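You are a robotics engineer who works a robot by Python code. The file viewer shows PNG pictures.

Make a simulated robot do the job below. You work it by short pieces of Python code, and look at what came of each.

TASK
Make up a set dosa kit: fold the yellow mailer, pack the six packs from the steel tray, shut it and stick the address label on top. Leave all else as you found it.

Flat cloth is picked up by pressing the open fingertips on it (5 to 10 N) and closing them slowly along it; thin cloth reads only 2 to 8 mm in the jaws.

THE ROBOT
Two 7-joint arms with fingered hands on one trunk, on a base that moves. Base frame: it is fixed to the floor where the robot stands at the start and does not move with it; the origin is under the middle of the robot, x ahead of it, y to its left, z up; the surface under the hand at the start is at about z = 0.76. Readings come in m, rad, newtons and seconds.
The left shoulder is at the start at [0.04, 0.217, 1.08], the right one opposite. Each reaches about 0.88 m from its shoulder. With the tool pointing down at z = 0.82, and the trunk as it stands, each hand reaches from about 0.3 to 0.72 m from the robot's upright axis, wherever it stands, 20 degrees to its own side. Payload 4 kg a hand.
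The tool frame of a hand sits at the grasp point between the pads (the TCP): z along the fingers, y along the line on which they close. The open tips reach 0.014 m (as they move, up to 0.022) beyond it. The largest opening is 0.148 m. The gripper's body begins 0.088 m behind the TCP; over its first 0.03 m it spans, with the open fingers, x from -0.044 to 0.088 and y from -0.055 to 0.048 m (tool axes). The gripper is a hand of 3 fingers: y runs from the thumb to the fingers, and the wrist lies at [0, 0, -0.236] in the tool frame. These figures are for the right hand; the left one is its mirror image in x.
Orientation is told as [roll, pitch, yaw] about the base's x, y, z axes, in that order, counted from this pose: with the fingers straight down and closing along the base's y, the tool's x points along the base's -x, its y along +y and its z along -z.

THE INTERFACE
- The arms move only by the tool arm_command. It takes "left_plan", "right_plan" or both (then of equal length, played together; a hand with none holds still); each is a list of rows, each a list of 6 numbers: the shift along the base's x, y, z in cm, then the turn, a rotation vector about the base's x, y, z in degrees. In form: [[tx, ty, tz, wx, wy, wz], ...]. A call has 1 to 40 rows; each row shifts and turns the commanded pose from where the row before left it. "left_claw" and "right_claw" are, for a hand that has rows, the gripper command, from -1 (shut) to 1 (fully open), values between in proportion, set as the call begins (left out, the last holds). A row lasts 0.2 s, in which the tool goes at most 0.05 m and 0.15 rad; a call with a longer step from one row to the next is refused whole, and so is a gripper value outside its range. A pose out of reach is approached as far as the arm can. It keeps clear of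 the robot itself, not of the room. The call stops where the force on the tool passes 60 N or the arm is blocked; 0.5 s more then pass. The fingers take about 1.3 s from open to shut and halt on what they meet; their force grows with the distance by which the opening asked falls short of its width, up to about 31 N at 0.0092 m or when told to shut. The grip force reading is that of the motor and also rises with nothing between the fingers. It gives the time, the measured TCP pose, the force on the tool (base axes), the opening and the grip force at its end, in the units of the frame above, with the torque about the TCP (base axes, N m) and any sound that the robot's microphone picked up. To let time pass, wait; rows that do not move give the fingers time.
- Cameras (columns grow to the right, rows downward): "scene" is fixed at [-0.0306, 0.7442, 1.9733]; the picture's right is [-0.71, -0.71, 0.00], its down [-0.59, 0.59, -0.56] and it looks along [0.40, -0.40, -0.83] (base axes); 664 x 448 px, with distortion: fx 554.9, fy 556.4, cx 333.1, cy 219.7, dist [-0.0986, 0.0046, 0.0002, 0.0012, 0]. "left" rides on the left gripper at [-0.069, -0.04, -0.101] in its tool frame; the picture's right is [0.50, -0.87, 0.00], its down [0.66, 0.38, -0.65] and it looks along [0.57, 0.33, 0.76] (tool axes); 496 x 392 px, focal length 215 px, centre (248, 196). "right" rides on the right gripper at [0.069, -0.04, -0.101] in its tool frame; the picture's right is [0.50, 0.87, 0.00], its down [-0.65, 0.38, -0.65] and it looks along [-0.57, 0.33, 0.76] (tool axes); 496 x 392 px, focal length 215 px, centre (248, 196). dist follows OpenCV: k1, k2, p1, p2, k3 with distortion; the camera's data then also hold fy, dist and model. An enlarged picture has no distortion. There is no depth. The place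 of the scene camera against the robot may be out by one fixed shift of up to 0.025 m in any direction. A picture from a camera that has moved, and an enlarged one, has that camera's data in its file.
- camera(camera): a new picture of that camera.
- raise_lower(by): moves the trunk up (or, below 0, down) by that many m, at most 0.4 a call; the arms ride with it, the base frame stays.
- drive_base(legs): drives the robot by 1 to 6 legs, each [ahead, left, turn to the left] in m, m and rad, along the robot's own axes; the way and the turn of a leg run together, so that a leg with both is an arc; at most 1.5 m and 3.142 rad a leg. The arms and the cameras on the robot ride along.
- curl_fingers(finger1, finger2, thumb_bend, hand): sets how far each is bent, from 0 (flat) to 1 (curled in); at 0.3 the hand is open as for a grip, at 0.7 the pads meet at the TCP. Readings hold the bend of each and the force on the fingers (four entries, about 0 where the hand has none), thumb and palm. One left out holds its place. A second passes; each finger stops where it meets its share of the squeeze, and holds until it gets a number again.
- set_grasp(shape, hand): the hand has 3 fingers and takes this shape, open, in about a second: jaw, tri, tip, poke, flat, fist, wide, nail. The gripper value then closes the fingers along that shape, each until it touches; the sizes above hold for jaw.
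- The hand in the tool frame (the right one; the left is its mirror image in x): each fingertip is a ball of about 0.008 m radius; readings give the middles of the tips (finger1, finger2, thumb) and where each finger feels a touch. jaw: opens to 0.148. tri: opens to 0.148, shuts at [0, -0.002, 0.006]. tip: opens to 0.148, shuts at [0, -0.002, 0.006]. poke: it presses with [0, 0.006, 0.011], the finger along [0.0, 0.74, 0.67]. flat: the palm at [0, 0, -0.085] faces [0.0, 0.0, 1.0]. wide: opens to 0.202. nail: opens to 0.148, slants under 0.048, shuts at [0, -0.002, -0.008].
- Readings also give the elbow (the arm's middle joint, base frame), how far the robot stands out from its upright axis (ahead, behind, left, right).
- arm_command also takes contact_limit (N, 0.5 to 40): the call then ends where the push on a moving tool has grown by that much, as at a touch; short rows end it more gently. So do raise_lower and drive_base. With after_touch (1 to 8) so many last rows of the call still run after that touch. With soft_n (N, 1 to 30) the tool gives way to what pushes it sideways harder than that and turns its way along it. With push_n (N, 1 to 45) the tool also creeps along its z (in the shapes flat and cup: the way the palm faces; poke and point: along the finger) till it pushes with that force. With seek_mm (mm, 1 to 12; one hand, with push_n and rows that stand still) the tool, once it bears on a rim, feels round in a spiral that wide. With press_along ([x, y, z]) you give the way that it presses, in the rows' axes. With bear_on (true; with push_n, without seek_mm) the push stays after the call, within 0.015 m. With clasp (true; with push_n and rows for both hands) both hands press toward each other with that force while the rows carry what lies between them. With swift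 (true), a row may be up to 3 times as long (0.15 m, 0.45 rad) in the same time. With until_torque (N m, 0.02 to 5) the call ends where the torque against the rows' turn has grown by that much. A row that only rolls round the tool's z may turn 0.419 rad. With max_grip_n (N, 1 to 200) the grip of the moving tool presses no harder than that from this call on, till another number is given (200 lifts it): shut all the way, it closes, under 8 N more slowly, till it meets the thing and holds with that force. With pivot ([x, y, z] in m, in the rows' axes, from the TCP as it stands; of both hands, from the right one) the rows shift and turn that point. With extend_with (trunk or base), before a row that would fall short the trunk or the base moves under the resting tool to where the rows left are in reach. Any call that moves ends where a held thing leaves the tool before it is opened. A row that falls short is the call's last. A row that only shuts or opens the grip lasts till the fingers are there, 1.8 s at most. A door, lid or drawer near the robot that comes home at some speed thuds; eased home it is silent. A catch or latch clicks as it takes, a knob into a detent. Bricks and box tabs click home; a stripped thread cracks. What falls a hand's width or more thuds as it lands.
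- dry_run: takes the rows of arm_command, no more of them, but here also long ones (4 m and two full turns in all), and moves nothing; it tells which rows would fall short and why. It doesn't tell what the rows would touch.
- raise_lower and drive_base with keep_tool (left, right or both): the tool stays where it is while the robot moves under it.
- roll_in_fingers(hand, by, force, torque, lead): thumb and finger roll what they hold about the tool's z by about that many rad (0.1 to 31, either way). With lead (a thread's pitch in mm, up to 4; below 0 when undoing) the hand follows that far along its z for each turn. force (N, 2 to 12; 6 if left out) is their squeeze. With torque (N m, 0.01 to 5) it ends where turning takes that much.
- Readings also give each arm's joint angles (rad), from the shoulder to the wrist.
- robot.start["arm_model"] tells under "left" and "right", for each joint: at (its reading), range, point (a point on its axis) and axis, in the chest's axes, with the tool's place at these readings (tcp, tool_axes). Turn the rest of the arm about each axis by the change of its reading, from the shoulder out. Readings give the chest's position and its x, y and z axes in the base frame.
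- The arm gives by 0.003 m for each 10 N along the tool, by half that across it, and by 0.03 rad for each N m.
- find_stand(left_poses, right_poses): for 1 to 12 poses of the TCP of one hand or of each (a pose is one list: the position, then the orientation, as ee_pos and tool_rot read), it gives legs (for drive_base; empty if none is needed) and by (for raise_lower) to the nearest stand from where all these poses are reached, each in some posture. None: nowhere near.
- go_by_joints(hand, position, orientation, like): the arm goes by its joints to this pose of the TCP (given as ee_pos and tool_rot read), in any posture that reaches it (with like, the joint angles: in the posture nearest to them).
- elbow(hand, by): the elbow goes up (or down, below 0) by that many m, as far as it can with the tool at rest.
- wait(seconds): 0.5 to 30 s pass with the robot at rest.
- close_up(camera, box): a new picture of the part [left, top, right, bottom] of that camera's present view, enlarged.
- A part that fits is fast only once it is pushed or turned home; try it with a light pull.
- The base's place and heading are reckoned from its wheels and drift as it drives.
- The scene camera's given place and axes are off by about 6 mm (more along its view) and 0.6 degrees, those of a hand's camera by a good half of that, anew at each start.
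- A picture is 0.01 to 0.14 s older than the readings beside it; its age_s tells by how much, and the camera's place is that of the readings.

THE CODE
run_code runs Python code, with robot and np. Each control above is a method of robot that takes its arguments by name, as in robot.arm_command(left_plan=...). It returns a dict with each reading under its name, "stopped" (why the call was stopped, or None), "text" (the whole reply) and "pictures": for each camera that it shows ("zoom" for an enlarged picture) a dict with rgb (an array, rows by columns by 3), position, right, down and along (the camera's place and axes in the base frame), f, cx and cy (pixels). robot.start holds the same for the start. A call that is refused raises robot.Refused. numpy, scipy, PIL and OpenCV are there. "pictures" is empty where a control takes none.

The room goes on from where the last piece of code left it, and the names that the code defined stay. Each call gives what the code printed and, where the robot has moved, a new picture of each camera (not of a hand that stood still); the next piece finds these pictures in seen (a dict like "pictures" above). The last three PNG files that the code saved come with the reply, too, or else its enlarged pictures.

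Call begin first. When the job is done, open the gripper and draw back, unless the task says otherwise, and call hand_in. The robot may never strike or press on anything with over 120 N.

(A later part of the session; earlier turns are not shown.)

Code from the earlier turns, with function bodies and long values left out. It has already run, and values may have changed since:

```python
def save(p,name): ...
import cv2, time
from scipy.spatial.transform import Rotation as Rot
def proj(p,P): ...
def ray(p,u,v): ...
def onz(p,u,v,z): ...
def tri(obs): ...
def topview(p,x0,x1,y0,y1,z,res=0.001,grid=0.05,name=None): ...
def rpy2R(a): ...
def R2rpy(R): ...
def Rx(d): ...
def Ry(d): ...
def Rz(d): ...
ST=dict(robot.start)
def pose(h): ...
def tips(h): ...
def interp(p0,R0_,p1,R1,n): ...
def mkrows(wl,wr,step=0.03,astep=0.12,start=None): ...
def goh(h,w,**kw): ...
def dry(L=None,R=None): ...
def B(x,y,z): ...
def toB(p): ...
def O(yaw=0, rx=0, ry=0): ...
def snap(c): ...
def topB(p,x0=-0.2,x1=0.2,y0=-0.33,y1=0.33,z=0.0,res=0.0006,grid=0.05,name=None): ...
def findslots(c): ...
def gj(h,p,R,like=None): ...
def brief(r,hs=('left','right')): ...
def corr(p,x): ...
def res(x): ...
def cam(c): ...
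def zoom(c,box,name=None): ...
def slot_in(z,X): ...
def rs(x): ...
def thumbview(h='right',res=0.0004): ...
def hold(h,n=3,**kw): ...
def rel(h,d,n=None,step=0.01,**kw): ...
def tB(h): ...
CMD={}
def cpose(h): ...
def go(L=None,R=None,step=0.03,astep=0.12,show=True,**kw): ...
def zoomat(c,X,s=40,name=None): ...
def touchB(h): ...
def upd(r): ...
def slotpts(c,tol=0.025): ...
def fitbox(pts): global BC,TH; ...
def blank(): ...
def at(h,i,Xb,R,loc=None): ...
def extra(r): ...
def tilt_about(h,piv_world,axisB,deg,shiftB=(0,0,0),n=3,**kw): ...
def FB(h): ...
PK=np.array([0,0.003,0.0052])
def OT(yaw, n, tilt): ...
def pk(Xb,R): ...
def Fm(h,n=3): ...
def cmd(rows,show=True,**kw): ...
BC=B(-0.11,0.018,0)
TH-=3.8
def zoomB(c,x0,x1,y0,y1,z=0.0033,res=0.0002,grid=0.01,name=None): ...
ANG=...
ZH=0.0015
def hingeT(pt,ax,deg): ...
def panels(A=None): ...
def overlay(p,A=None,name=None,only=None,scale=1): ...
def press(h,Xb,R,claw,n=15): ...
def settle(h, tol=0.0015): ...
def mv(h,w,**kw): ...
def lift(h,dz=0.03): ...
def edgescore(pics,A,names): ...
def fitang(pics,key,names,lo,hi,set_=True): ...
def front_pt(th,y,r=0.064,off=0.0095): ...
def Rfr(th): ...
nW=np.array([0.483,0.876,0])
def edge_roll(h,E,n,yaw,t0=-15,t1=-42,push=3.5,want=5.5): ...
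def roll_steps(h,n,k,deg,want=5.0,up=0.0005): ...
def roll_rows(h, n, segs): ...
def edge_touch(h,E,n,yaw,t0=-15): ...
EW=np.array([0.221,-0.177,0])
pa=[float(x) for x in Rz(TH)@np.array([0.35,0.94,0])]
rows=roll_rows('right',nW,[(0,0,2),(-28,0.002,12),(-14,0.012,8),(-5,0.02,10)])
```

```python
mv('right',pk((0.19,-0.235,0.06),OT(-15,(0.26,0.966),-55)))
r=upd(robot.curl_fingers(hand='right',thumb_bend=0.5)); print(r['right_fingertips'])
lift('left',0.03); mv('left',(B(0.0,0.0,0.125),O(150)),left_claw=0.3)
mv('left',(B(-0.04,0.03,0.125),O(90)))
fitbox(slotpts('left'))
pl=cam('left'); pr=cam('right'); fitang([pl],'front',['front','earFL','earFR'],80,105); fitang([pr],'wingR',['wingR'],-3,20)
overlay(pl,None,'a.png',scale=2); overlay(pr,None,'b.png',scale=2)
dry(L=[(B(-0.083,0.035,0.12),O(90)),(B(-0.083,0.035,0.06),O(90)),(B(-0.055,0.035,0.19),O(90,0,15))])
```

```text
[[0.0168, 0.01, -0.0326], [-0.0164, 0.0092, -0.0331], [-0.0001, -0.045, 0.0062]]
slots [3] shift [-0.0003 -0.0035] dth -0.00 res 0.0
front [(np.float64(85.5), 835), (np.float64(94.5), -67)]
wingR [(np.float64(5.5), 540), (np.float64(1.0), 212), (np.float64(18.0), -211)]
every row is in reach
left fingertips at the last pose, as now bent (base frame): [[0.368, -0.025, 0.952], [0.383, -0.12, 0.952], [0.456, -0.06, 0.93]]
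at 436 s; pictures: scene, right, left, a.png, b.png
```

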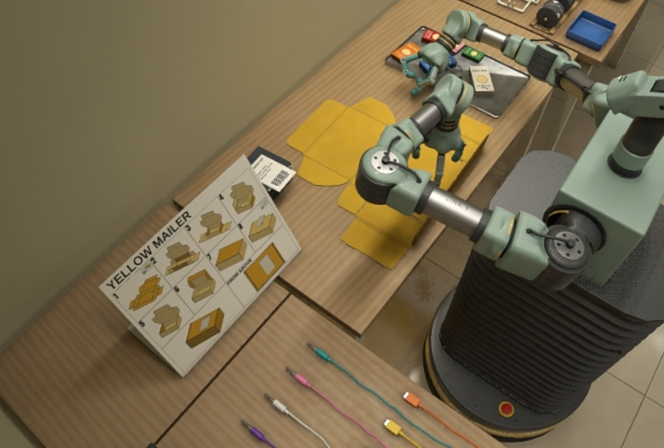

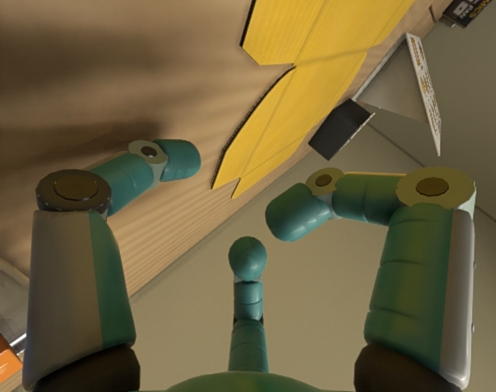

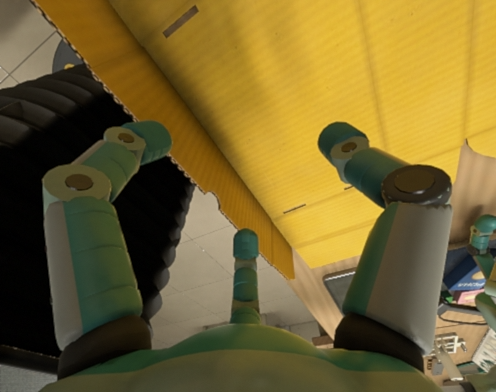

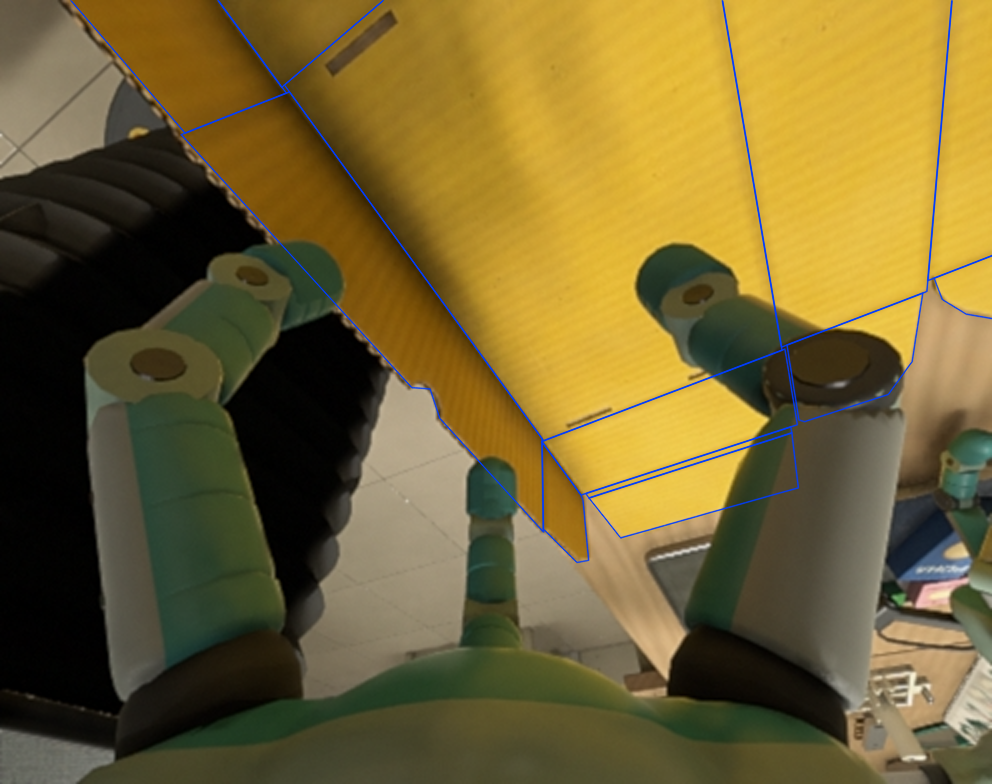

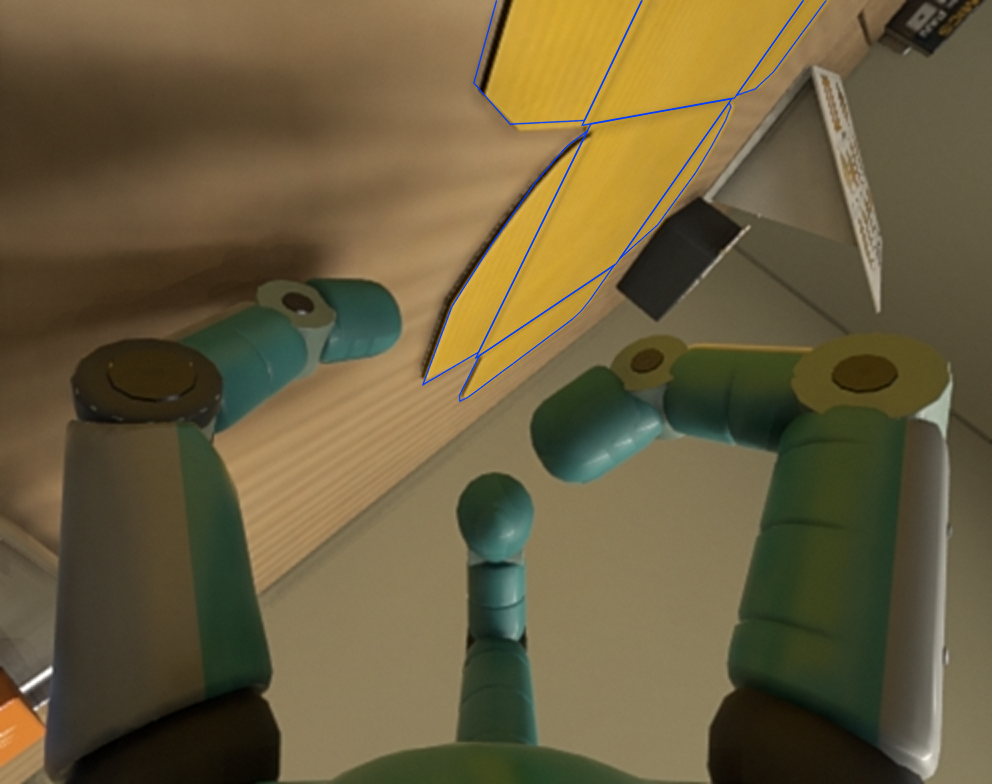

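```python
mv('left',(B(-0.05,0.16,0.16),O(140)))
fitbox(slotpts('left')); pl=cam('left')
fitang([pl],'front',['front','earFL','earFR'],75,105); overlay(pl,None,'a.png',scale=2);
```

```text
slots [0, 1, 3] shift [-0.0008  0.0037] dth 0.37 res 0.0002
front [(np.float64(94.5), 737), (np.float64(87.5), 664)]
at 439 s; pictures: scene, left, a.png
```

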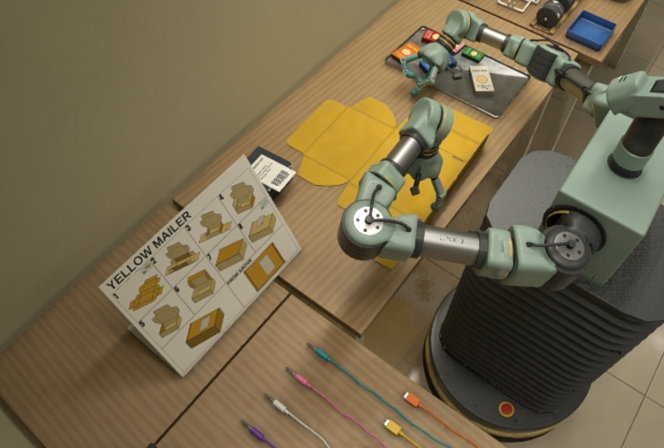

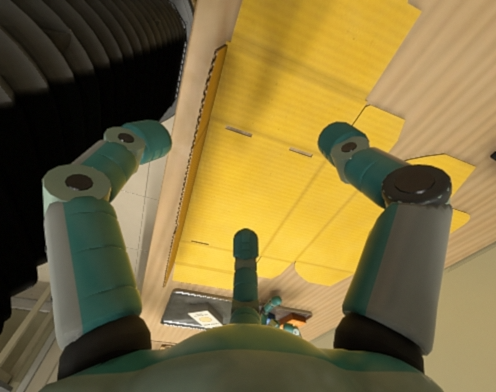

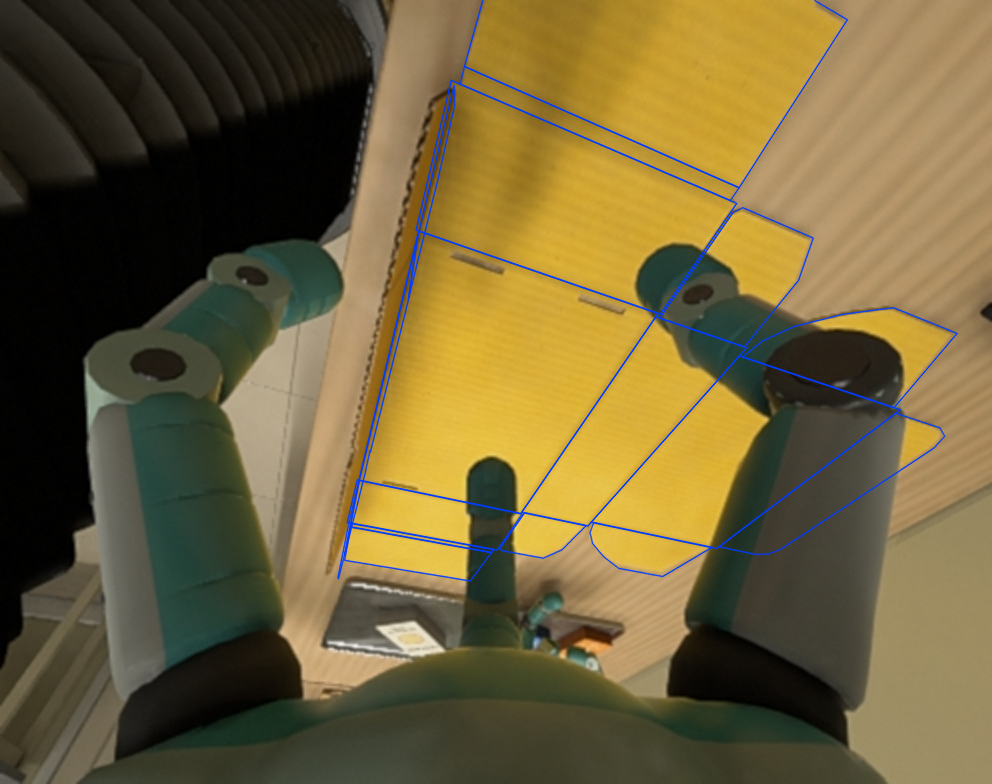

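```python
ANG['front']=86.5; ANG['wingR']=4
mv('left',[(B(-0.088,0.04,0.125),O(90)),(B(-0.088,0.04,0.058),O(90))],left_claw=-0.3)
hold('left',6,left_claw=-1,max_grip_n=12); print(tB('left'))
p0,Rl=cpose('left'); piv=B(0.39,0,0.0)
def ramp(a):
    Q=Rz(TH)@Ry(a)@Rz(-TH); return (piv+Q@(p0-piv),Q@Rl)
go(L=[ramp(a) for a in(3,6,9,12,15)],step=0.008)
pr=cam('right'); save(pr,'a.png'); zoom('scene',[270,60,520,270],'b.png');
```

```text
t=445.3 stop=None
 l B=[-0.0883  0.0399  0.0584] rpy=[-0.2 -0.2 90.1] F=[-0.   0.4 -0.1] T=[0.0, -0.01, 0.01] w=0.0026 gf=12.3 ff=[0.0, 12.7, 0.0, 0.0, 12.6, 0.0]
[[-0.0925  0.0465  0.0534]
 [-0.0927  0.035   0.0528]
 [-0.0793  0.0399  0.0524]]
t=449.8 stop=None
 l B=[-0.0569  0.0384  0.1802] rpy=[14.8  0.2 90. ] F=[ 0.5 -1.   0.3] T=[-0.01, 0.01, 0.0] w=0.0019 gf=12.4 ff=[0.0, 13.5, 0.1, 0.1, 12.7, 0.0]
at 450 s; pictures: scene, left, a.png, b.png
```

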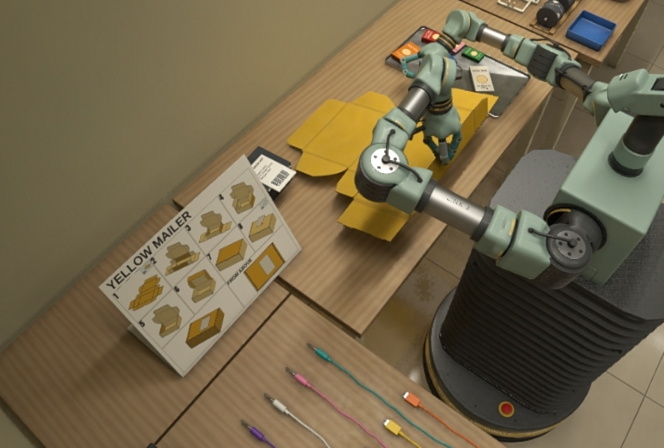

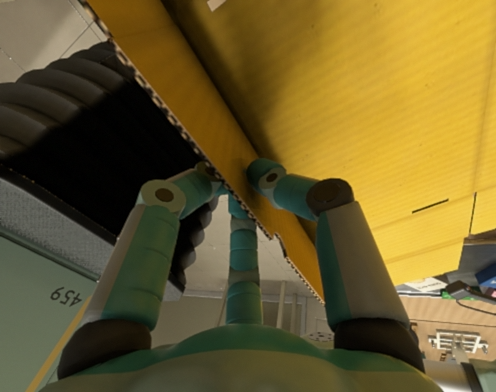

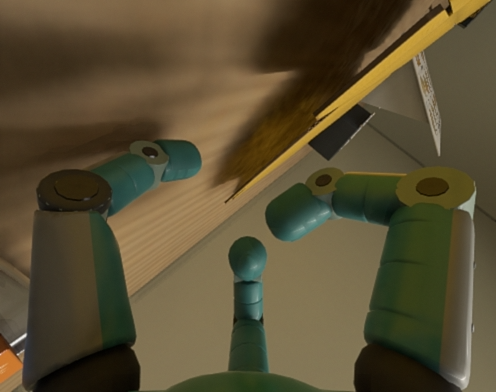

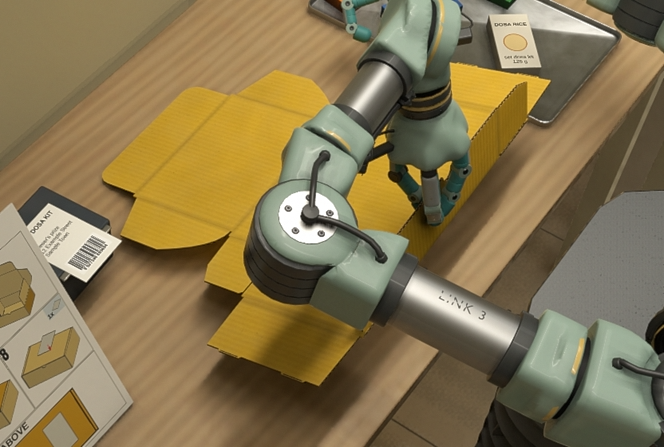

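```python
zr=zoom('right',[210,80,370,215],'a.png'); zs=zoom('scene',[330,70,440,150],'b.png')
def onplane(p,u,v,axis,val):
    o,d=ray(p,u,v); ob=toB(o); db=d@Rz(TH); return np.round(ob+db*(val-ob[axis])/db[axis],4)
print(tB('right'))
```

```text
[[ 0.1701 -0.2571  0.0862]
 [ 0.2019 -0.2667  0.0857]
 [ 0.186  -0.2596  0.0275]]
at 450 s; pictures: a.png, b.png
```

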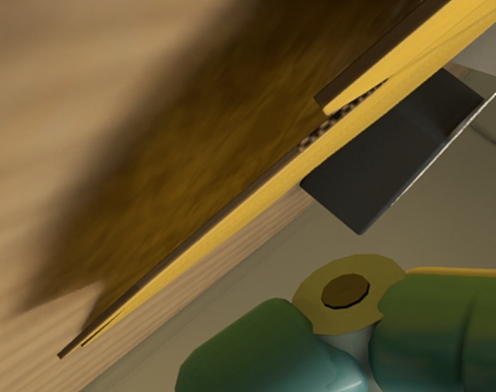

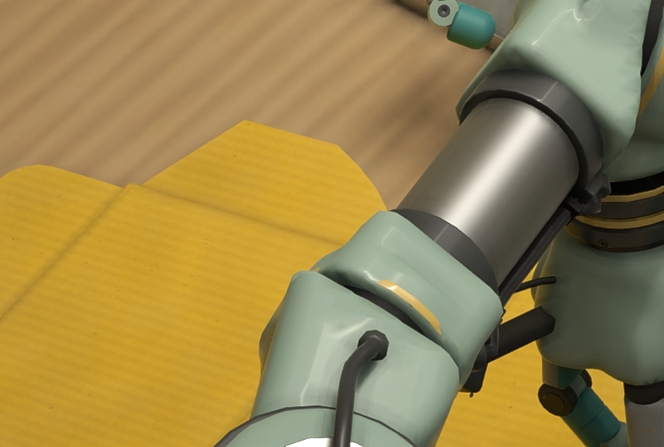

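```python
X,e=tri([(zr,61,357),(zs,245,121)]); print(toB(X),e)
print(onplane(zr,61,357,1,-0.186),onplane(zr,318,100,1,-0.205))
for zz in(0.02,0.03,0.04): print(toB(onz(zs,338,145,0.76+zz)))
for u,v in[(120,300),(170,257),(230,205),(290,155)]: print(onplane(zr,u,v,1,-0.183),onplane(zr,u,v,1,-0.17))
```

```text
[ 0.2973 -0.1858  0.0271] [array([-0.2, -3.7]), array([-0.4, -2.3])]
[ 0.2988 -0.186   0.0279] [ 0.1507 -0.205   0.0596]
[ 0.2476 -0.2043  0.02  ]
[ 0.2427 -0.195   0.03  ]
[ 0.2377 -0.1857  0.04  ]
[ 0.2538 -0.183   0.037 ] [ 0.2683 -0.17    0.0325]
[ 0.2242 -0.183   0.0443] [ 0.2359 -0.17    0.0405]
[ 0.1962 -0.183   0.0511] [ 0.2054 -0.17    0.048 ]
[ 0.1746 -0.183   0.0568] [ 0.1817 -0.17    0.0542]
at 450 s; pictures: none, as the robot has not moved
```

```python
TB5=np.array([0,-0.045,0.0062])
def tb(Xb,R): return (B(*Xb)-R@TB5,R)
nI=np.array([0.17,0.985,0]); RI=OT(-10,nI,-62)
mv('right',[tb((0.21,-0.235,0.02),RI),tb((0.212,-0.215,0.0135),RI)])
r=goh('right',tb((0.222,-0.156,0.0135),RI),step=0.004,contact_limit=2.5); print(tB('right'))
go(L=[ramp(a) for a in(12,9,6,3,0.3)],step=0.008)
hold('left',5,left_claw=-0.3,show=False)
mv('left',(B(-0.088,0.04,0.125),O(90)))
save(cam('right'),'a.png'); print(ST['right_finger forces'])
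```

```text
>> None right hand out of reach, approached as far as the arm can: row 2 (row 2: the arm is stretched; short by 0.006 m and 0.035 rad)
t=456.3 stop=None
 r B=[ 0.2246 -0.1401  0.0555] rpy=[61.7  0.1 -9.8] F=[ 1.4 -0.  -0.8] T=[-0.01, 0.02, -0.04] w=0.0463 gf=0.1 ff=[0.0, 0.0, 0.0, 0.0, 0.1, 0.1]
[[ 0.204  -0.1609  0.0798]
 [ 0.2365 -0.1674  0.0793]
 [ 0.2216 -0.1568  0.0207]]
t=460.5 stop=None
 l B=[-0.0878  0.0393  0.0615] rpy=[ 0.2 -0.1 90. ] F=[ 0.8 -0.1 -0.2] T=[0.01, 0.01, 0.03] w=0.0019 gf=12.0 ff=[0.0, 0.0, 0.1, 0.0, 12.8, 0.0]
[0.0, 0.0, 0.0, 0.0, 0.6, 0.0]
at 464 s; pictures: scene, right, left, a.png
```

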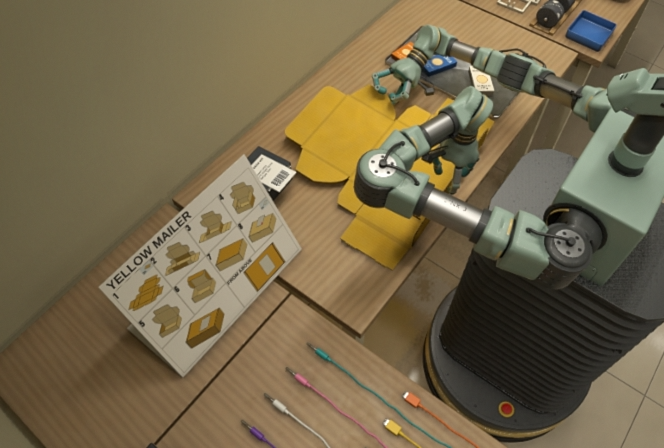

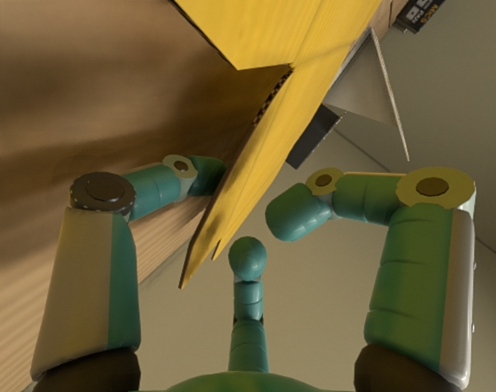

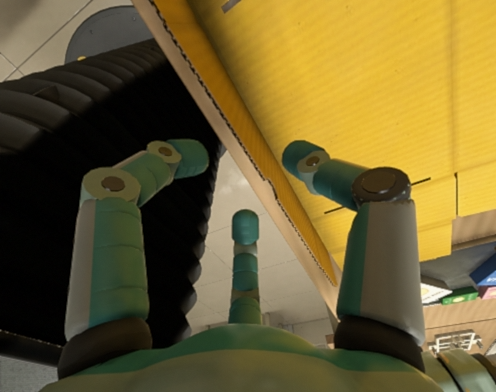

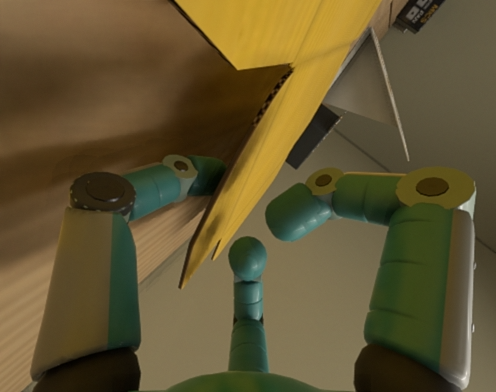

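```python
mv('left',(B(-0.02,0.02,0.125),O(150)),left_claw=0.7)
mv('left',(B(0.008,-0.005,0.06),O(150)))
goh('left',(B(0.008,-0.005,0.028),O(150)),step=0.005,show=False)
hold('left',10,push_n=25,bear_on=True); print(tB('left'),ST['right_finger forces'],tB('right')[2])
fitbox(slotpts('left'))
RHO=0.139
def back_pt(psi,y=-0.158,rho=None):
    rho=rho or RHO; t=np.radians(psi); return np.array([0.0843+rho*np.cos(t),y,ZH+rho*np.sin(t)])
def Rbk(psi): 
    f=np.clip((psi-10)/40,0,1); return OT(-10*(1-f),(0.17*(1-f),1),-62-30*f)
CMD.pop('right',None)
dry(R=[tb(back_pt(p),Rbk(p)) for p in(15,30,45,60,75,90,110,135)])
```

```text
t=477.9 stop=None
 l B=[ 0.0097 -0.0058  0.0162] rpy=[  0.2   0.1 149.8] F=[-0.4  1.3 25.4] T=[0.16, 0.21, 0.06] w=0.1256 gf=0.1 ff=[10.3, 6.9, 0.0, 0.0, 8.6, 0.1]
[[-0.0627 -0.0044  0.01  ]
 [ 0.0442 -0.0677  0.0107]
 [ 0.0455  0.0556  0.0099]] [0.1, 0.0, 0.0, 0.0, 2.4, 0.0] [ 0.2215 -0.1518  0.0374]
slots [] shift [0. 0.] dth 0.00 res 0.0
every row is in reach
right fingertips at the last pose, as now bent (base frame): [[0.463, -0.291, 0.914], [0.495, -0.285, 0.913], [0.474, -0.255, 0.883]]
at 478 s; pictures: scene, left, 701_zoom.png, 702_zoom.png
```

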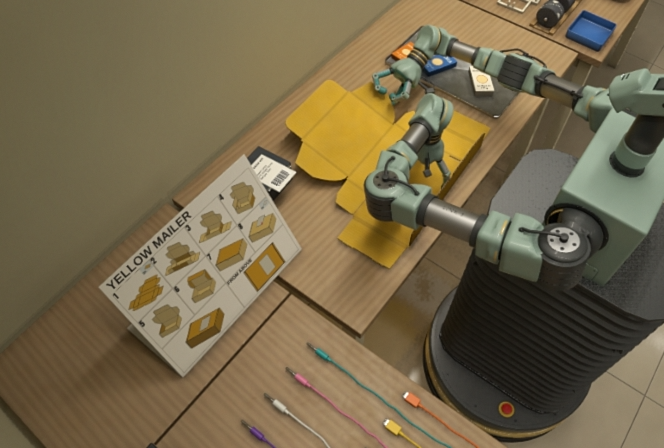

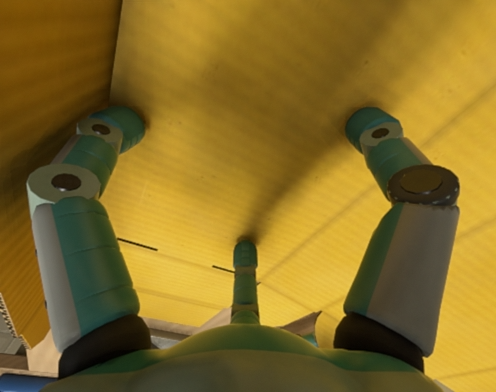

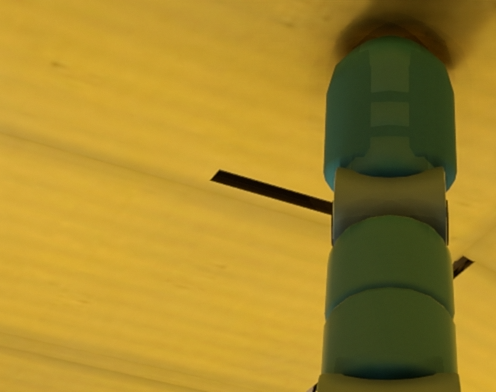

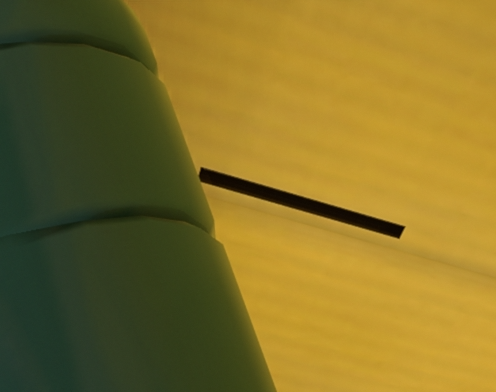

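```python
def prep(p,sig):
    im=p['rgb'].astype(np.float32); y=im[...,0]+im[...,1]-1.5*im[...,2]; y=cv2.GaussianBlur(y,(0,0),sig)
    p['g']=(cv2.Sobel(y,cv2.CV_32F,1,0)*sig,cv2.Sobel(y,cv2.CV_32F,0,1)*sig)
def refit(pics,names,keys=(),posefit=True,sigs=(6,3,1.3)):
    global BC,TH
    from scipy.optimize import minimize
    BC0,TH0=BC.copy(),TH; A0={k:ANG[k] for k in keys}
    def setx(x):
        global BC,TH
        if posefit: BC=BC0+Rz(TH0)@np.array([x[0]/1000,x[1]/1000,0]); TH=TH0+x[2]*0.3
        for i,k in enumerate(keys): ANG[k]=A0[k]+x[3+i]*0.7
    x=np.zeros(3+len(keys))
    for sg in sigs:
        for p in pics: prep(p,sg)
        def f(x): setx(x); return -edgescore(pics,None,names)
        x=minimize(f,x,method='Nelder-Mead',options=dict(initial_simplex=np.vstack([x,x+np.eye(len(x))*sg]),xatol=0.2,fatol=2,maxfev=250)).x
    setx(x); print('refit shift mm',np.round(x[:2],1) if posefit else None,'dth %.2f'%(TH-TH0),{k:round(ANG[k],1) for k in keys})
ANG['back']=14; ANG['lid']=5; ANG['wingR']=10
zs=zoom('scene',[275,65,505,275]); pl=cam('left'); pr=cam('right')
overlay(zs,None,'a.png',scale=1.5); overlay(pr,None,'b.png',scale=1.5); print(ST['chest position'],ST['right_joint angles'])
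```

```text
[0.0246, -0.1263, 1.0847] [1.173, 0.4, -0.881, 0.525, -1.627, 1.681, 1.07]
at 478 s; pictures: a.png, b.png
```

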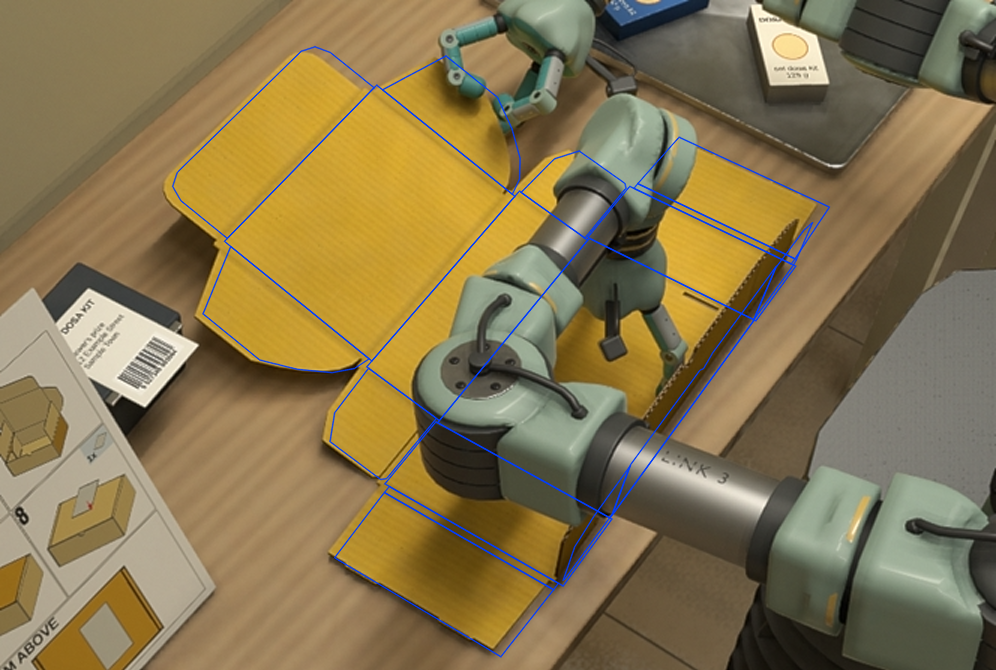

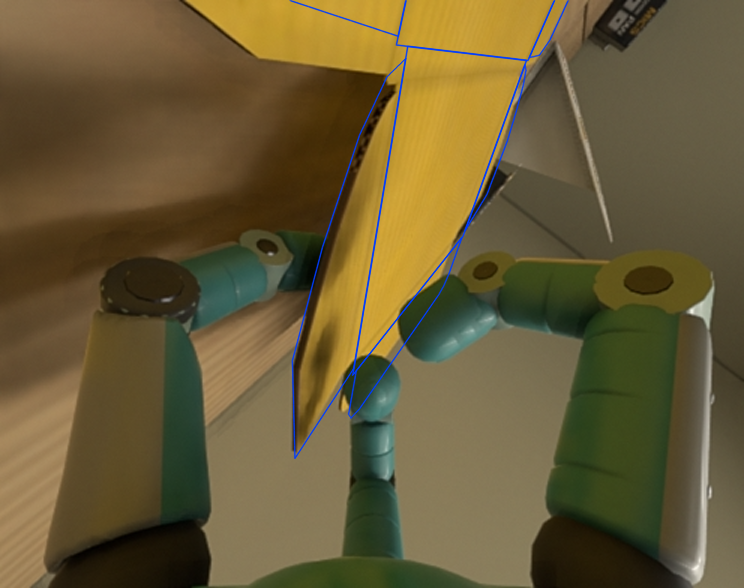

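```python
BC=B(0.008,0.002,0); TH+=0.8
refit([zs],['inL','inR','sideL','earBL','earBR','wingL','tuck','front'],keys=('back','lid','front'),sigs=(4,2,1.3))
overlay(zs,None,'a.png',scale=1.2); print(tB('right')[2],tB('left'))
```

```text
refit shift mm [ 1.4 -1.8] dth -0.50 {'back': np.float64(10.3), 'lid': np.float64(7.6), 'front': np.float64(91.0)}
[ 0.2113 -0.1531  0.0374] [[-0.0721 -0.0042  0.01  ]
 [ 0.0344 -0.068   0.0107]
 [ 0.0364  0.0552  0.0099]]
at 478 s; pictures: a.png
```

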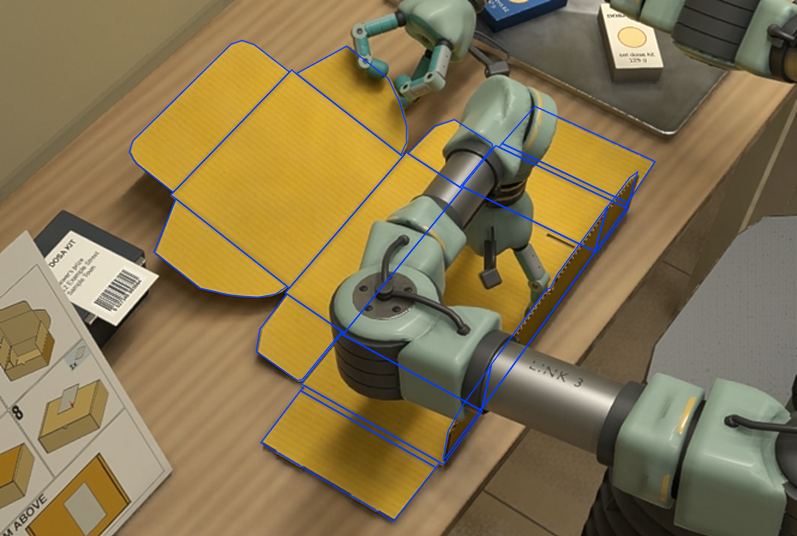

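```python
RHO=0.136
for ps in[(20,28,36,45),(54,62,70)]:
    goh('right',[tb(back_pt(p,-0.156),Rbk(p)) for p in ps],step=0.008,show=False)
    print(tB('right')[2],touchB('right'),np.round(Fm('right',2),1),ST['right_finger forces'])
ANG['back']=66; ANG['lid']=9
zs=zoom('scene',[275,45,505,275]); refit([zs],['inL','inR','sideL','earBL','earBR','wingL','tuck','front','lid'],keys=('back','lid'),sigs=(5,2,1.3))
overlay(zs,None,'a.png',scale=1.2);
```

```text
>> None right hand out of reach, approached as far as the arm can: row 5 (row 5: the arm is stretched; short by 0.004 m and 0.017 rad)
[ 0.2117 -0.1536  0.0652] [None, None, array([ 0.2083, -0.1527,  0.0712])] [ 0.1 -1.6 -1.5] [0.0, 0.0, 0.0, 0.1, 2.3, 0.0]
[ 0.129  -0.1699  0.1577] [None, None, array([ 0.1241, -0.1636,  0.1631])] [ 0.9 -0.6 -1. ] [0.0, 0.0, 0.1, 0.0, 1.6, 0.0]
refit shift mm [-1.3 -0.3] dth -0.48 {'back': np.float64(69.0), 'lid': np.float64(6.6)}
at 486 s; pictures: scene, right, a.png
```

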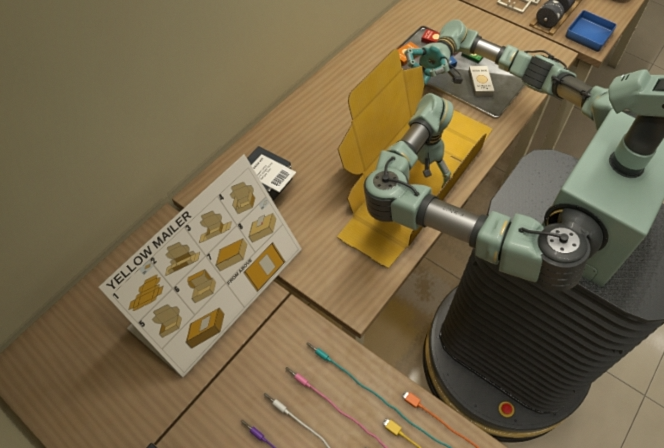

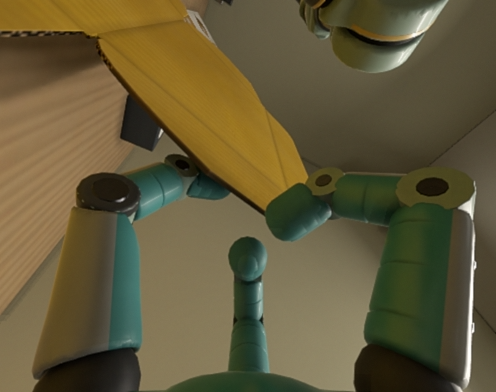

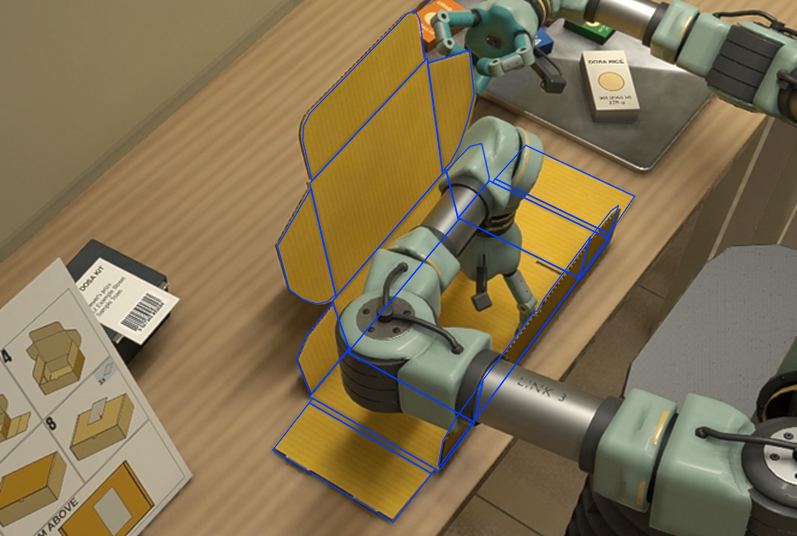

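```python
def sync(h):
    hold(h,2,show=False); CMD[h]=pose(h)
sync('right')
RHO=0.142
goh('right',[tb(back_pt(p,-0.16),Rbk(50)) for p in (62,52,42)],step=0.008,show=False)
print(tB('right')[2],ST['right_finger forces'])
lift('left',0.02); mv('left',(B(0.012,-0.005,0.06),O(150)),left_claw=0.3)
mv('left',[(B(0.0,0.02,0.11),O(150)),(B(-0.01,0.2,0.11),O(150))])
fitbox(slotpts('left'))
ANG['back']=45; ANG['lid']=0; ANG['wingR']=4
zs=zoom('scene',[275,45,505,275]); pl=cam('left')
refit([zs,pl],['earBL','earBR','wingL','wingR','tuck','lid'],keys=('back','lid'),posefit=False,sigs=(5,2,1.3))
overlay(zs,None,'a.png',scale=1.2); overlay(pl,None,'b.png',scale=1.5);
```

```text
>> None right hand out of reach, approached as far as the arm can: row 7 (row 7: the arm is stretched; short by 0.005 m and 0.0 rad)
[ 0.1694 -0.1708  0.1422] [0.0, 0.1, 0.0, 0.1, 1.0, 0.1]
slots [0] shift [-0.0122  0.0047] dth -0.00 res 0.0
refit shift mm None dth 0.00 {'back': np.float64(56.8), 'lid': np.float64(3.1)}
at 498 s; pictures: scene, right, left, a.png, b.png
```

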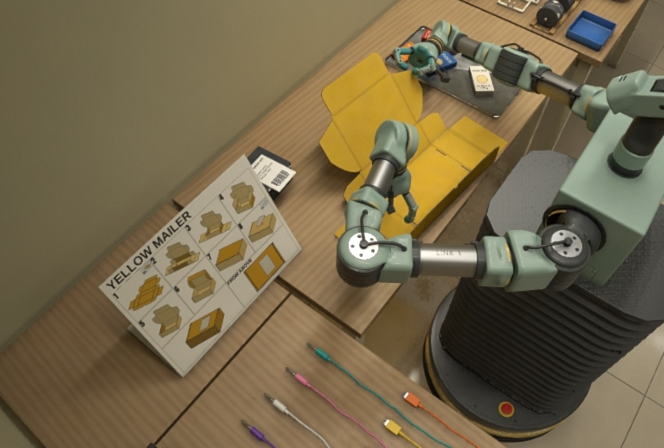

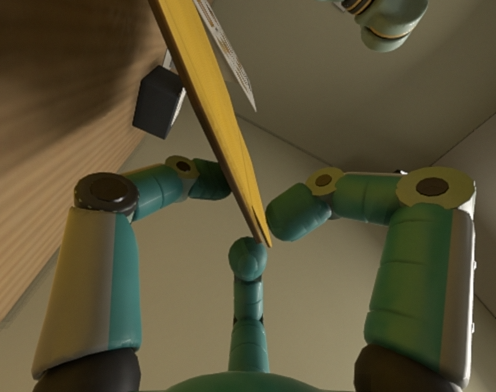

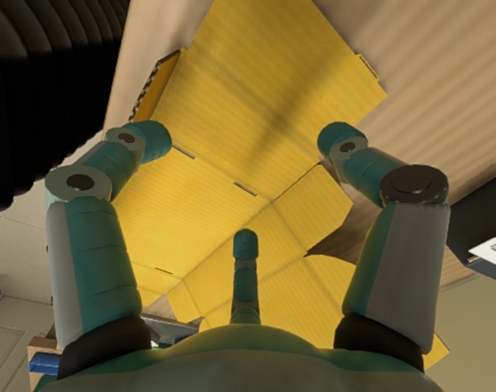

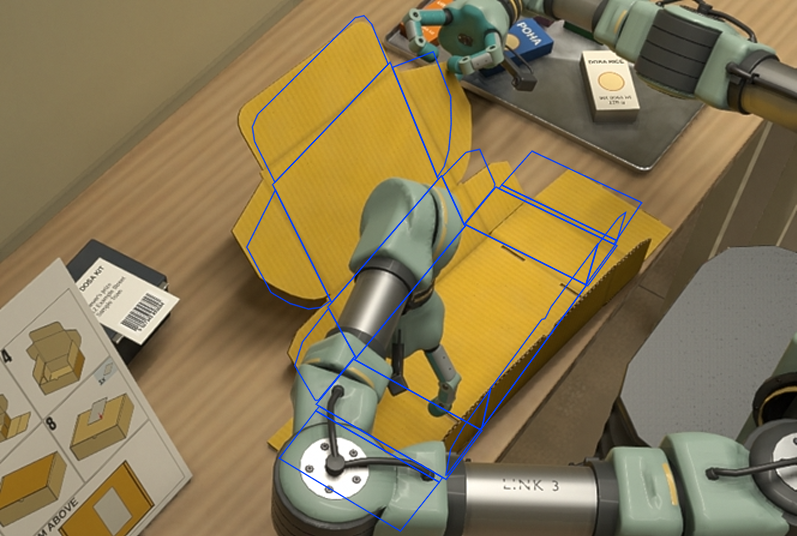

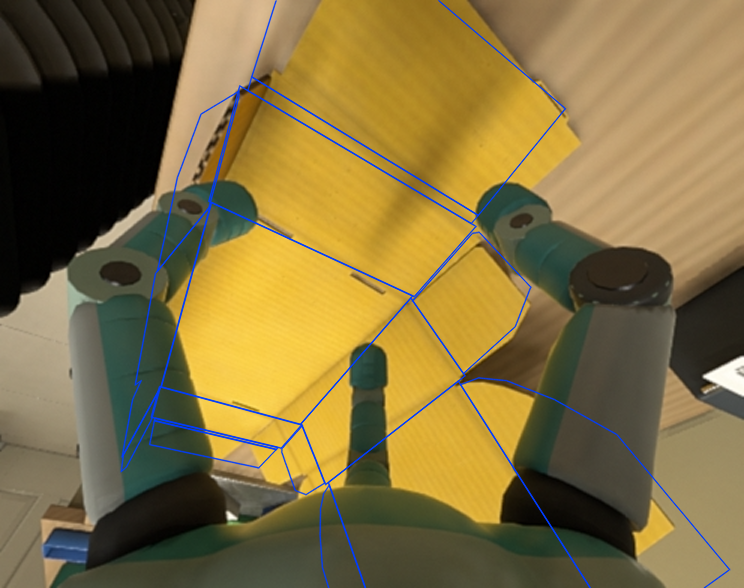

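```python
_cmd=cmd
class Short(Exception): pass
def cmd(rows,show=True,allow=False,**kw):
    r=_cmd(rows,show,**kw)
    s=r['stopped']
    if not allow and ('short' in extra(r) or (s and 'changed by as much as was asked' not in s)):
        for h in rows: 
            _cmd({h:[[0]*6]*2},False); CMD.pop(h,None)
        raise Short(str(s)+' '+extra(r))
    return r
BC=B(-0.018,-0.003,0); TH-=8
fitbox(slotpts('left'))
ANG['back']=46
refit([zs,pl],['inL','inR','sideL','sideR','front','earBL','earBR','wingL','wingR','tuck','lid'],keys=('back','lid','front'),sigs=(5,2,1.3))
overlay(zs,None,'a.png',scale=1.2); overlay(pl,None,'b.png',scale=1.5); print(BC,TH,tB('right')[2],ST['right_finger forces'])
```

```text
slots [0, 2] shift [0.0002 0.0109] dth 0.06 res 0.0004
refit shift mm [ 2.6 -1. ] dth 0.02 {'back': np.float64(45.2), 'lid': np.float64(3.2), 'front': np.float64(90.9)}
[ 0.443  -0.0816  0.76  ] 1.5245656077486223 [ 0.2214 -0.1525  0.1413] [0.0, 0.0, 0.0, 0.0, 0.2, 0.0]
at 498 s; pictures: a.png, b.png
```

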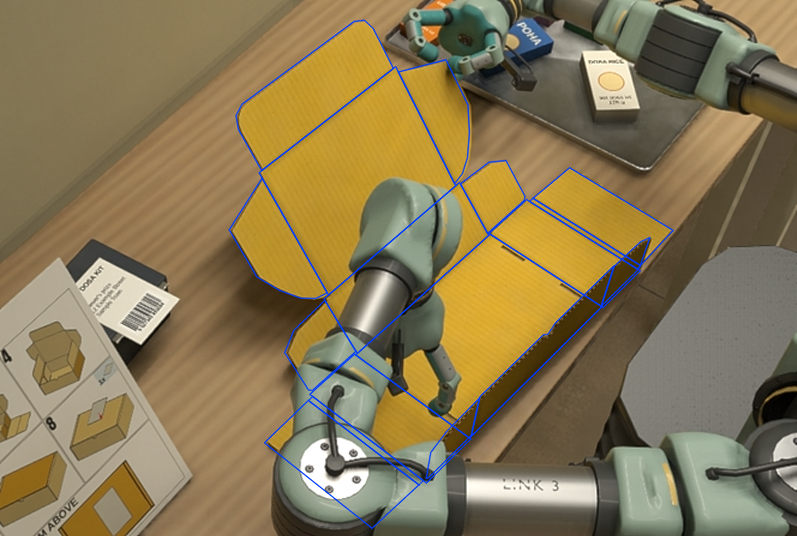

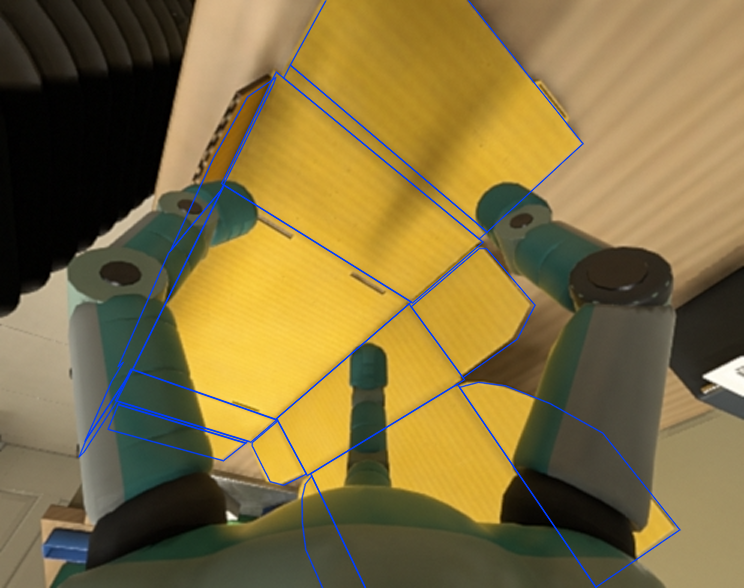

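```python
mv('left',[(B(-0.01,0.25,0.11),O(120)),(B(-0.005,0.25,0.05),O(120))],left_claw=0.3)
press('left',(-0.005,0.25),O(120),0.3,38); print(ST['left_finger forces'])
sync('right')
def Rb2(psi): return OT(-12*np.clip((75-psi)/30,0,1),(0.2*np.clip((75-psi)/30,0,1),1),-92)
path=[tb(back_pt(p,y,r),Rb2(p)) for p,y,r in[(43,-0.162,0.19),(44,-0.162,0.165),(48,-0.160,0.146),(56,-0.158,0.142)]]
dry(R=path)
goh('right',path,step=0.008,show=False); print(tB('right')[2],touchB('right'),ST['right_finger forces'])
```

```text
left holds [[-0.053, 0.2788, 0.0106], [-0.0045, 0.193, 0.0117], [0.0447, 0.2772, 0.0099]] [-3.7  4.7 38.9]
[17.3, 16.0, 0.0, 0.0, 6.1, 0.0]
every row is in reach
right fingertips at the last pose, as now bent (base frame): [[0.59, -0.276, 0.933], [0.623, -0.279, 0.932], [0.61, -0.248, 0.905]]
[ 0.1618 -0.17    0.1466] [None, None, array([ 0.1561, -0.1688,  0.1496])] [0.0, 0.1, 0.1, 0.0, 0.7, 0.0]
at 512 s; pictures: scene, right, left
```

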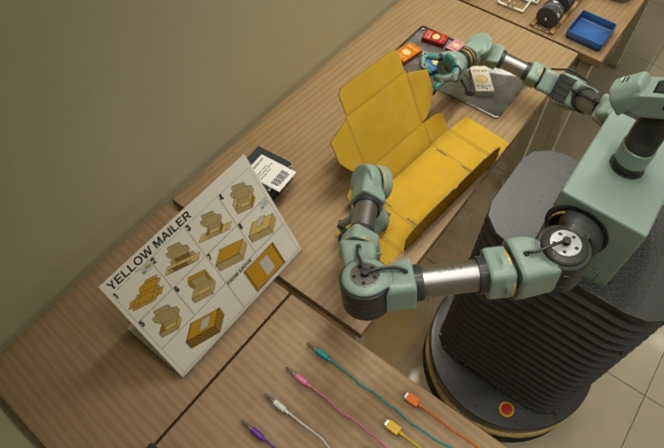

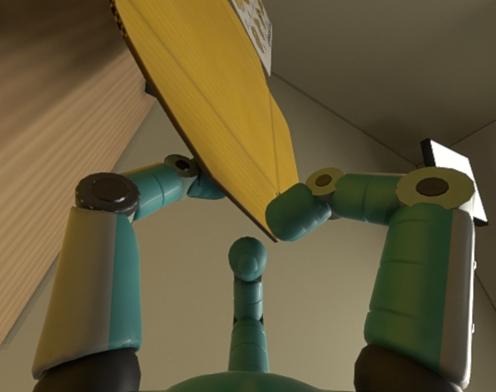

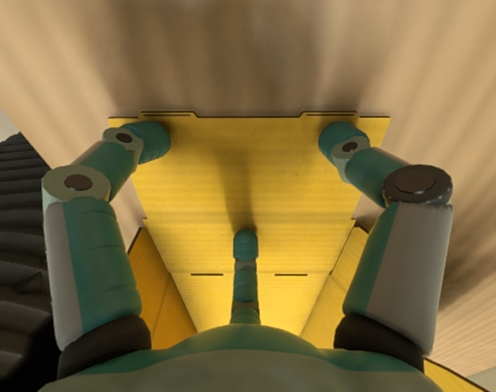

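```python
print(ST['right_fingertips'],ST['right_bend'],ST['right_shape'],toB(pose('right')[0]),toB(CMD['right'][0]),toB(path[-1][0]))
```

```text
[[0.0168, 0.01, -0.0326], [-0.0164, 0.0092, -0.0331], [0.0001, -0.0183, -0.0045]] [0.78, 0.78, 0.6] fingers [ 0.1626 -0.1662  0.1651] [ 0.163  -0.1657  0.164 ] [ 0.163  -0.1657  0.164 ]
at 512 s; pictures: none, as the robot has not moved
```

```python
rel('right',[0.008,0,-0.008],show=False); rel('right',[0,-0.05,0],show=False)
upd(robot.set_grasp(shape='poke',hand='right')); print(ST['right_fingertips'])
ANG['back']=46
zs=zoom('scene',[275,45,505,275]); refit([zs],['inR','sideR','front','earBL','earBR','wingL','wingR','tuck','lid'],keys=('back','lid'),sigs=(3,1.3))
def Rb2(psi): f=np.clip((75-psi)/35,0,1); return OT(-12*f,(0.2*f,1),-80)
RHO=0.142; YB=-0.161
mv('right',[pk(back_pt(38,-0.22),Rb2(40))]); mv('right',[pk(back_pt(38,YB),Rb2(40))],step=0.01); print(tB('right'),ST['right_finger forces'])
for ps in[(46,54,62,70),(78,86,95)]:
    goh('right',[pk(back_pt(p,YB),Rb2(p)) for p in ps],step=0.008,show=False)
    print(tB('right')[2],touchB('right'),np.round(FB('right'),1),ST['right_finger forces'])
ANG['back']=92; ANG['lid']=9
zs=zoom('scene',[275,45,505,275]); refit([zs],['inR','sideR','front','earBL','earBR','wingL','tuck','lid'],keys=('back','lid'),sigs=(5,2,1.3))
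overlay(zs,None,'a.png',scale=1.2);
```

```text
[[0.0168, 0.01, -0.0326], [-0.0164, 0.0092, -0.0331], [0.0003, -0.0002, 0.0058]]
refit shift mm [-0.2 -6. ] dth -0.60 {'back': np.float64(17.3), 'lid': np.float64(20.0)}
[[ 0.1722 -0.1925  0.1017]
 [ 0.2045 -0.2     0.1009]
 [ 0.1959 -0.1603  0.0847]] [0.1, 0.0, 0.1, 0.0, 0.3, 0.0]
[ 0.1311 -0.1633  0.1307] [None, None, None] [-0.9 -0.1 -0.4] [0.0, 0.0, 0.1, 0.0, 0.1, 0.1]
[ 0.0722 -0.1631  0.1377] [None, None, None] [0.4 1.  0.4] [0.0, 0.0, 0.0, 0.1, 0.1, 0.1]
refit shift mm [-0.3  7.2] dth 0.25 {'back': np.float64(87.9), 'lid': np.float64(17.7)}
at 530 s; pictures: scene, right, a.png
```

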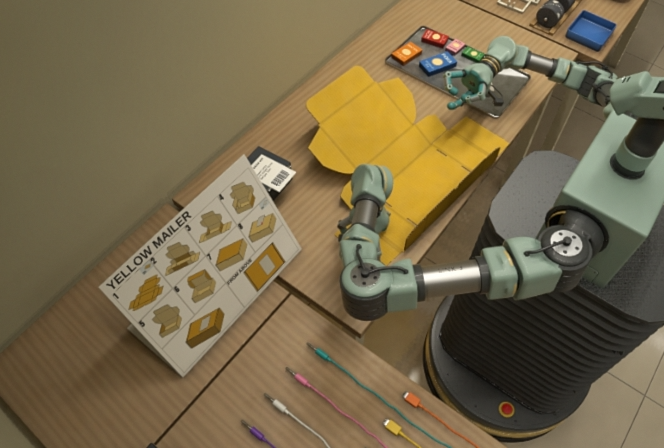

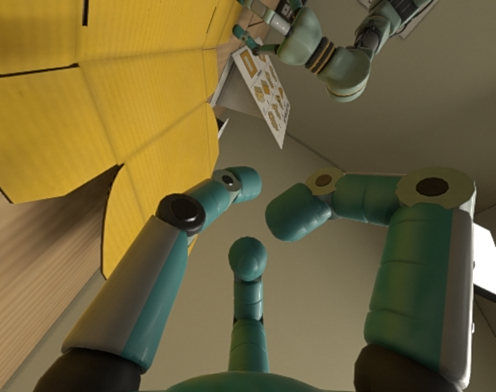

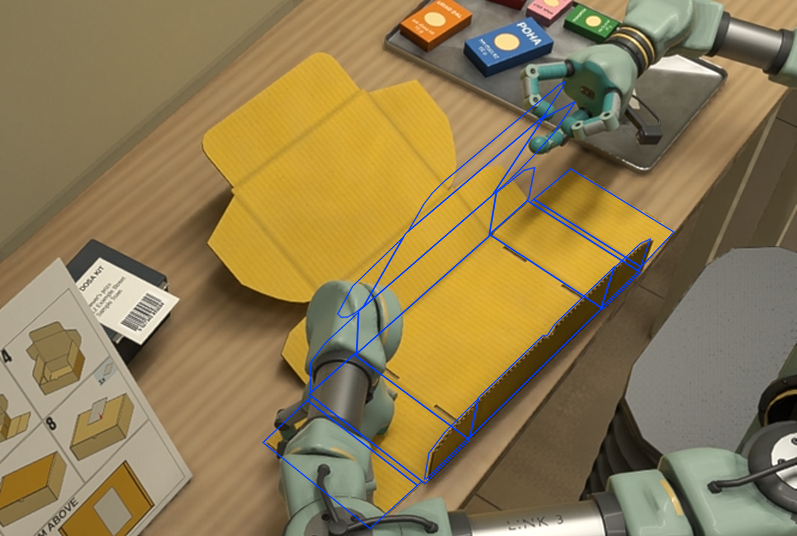

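```python
ANG.update(back=30,lid=0,wingR=4)
fitang([zs],'back',['earBL','earBR','wingL','wingR','tuck','lid'],15,50)
refit([zs],['inR','sideR','front','earBL','earBR','wingL','wingR','tuck','lid'],keys=('back','lid','wingR'),sigs=(3,1.3))
overlay(zs,None,'a.png',scale=1.2);
q=panels()[0]['wingR']; print(np.round(q,3))
```

```text
back [(np.float64(28.5), 3713), (np.float64(49.0), 15)]
refit shift mm [-0.3 -0.7] dth 0.00 {'back': np.float64(28.4), 'lid': np.float64(-0.7), 'wingR': np.float64(5.6)}
[[ 0.155 -0.117  0.04 ]
 [ 0.158 -0.134  0.043]
 [ 0.168 -0.151  0.05 ]
 [ 0.188 -0.17   0.063]
 [ 0.213 -0.186  0.078]
 [ 0.268 -0.186  0.107]
 [ 0.292 -0.117  0.112]]
at 530 s; pictures: a.png
```

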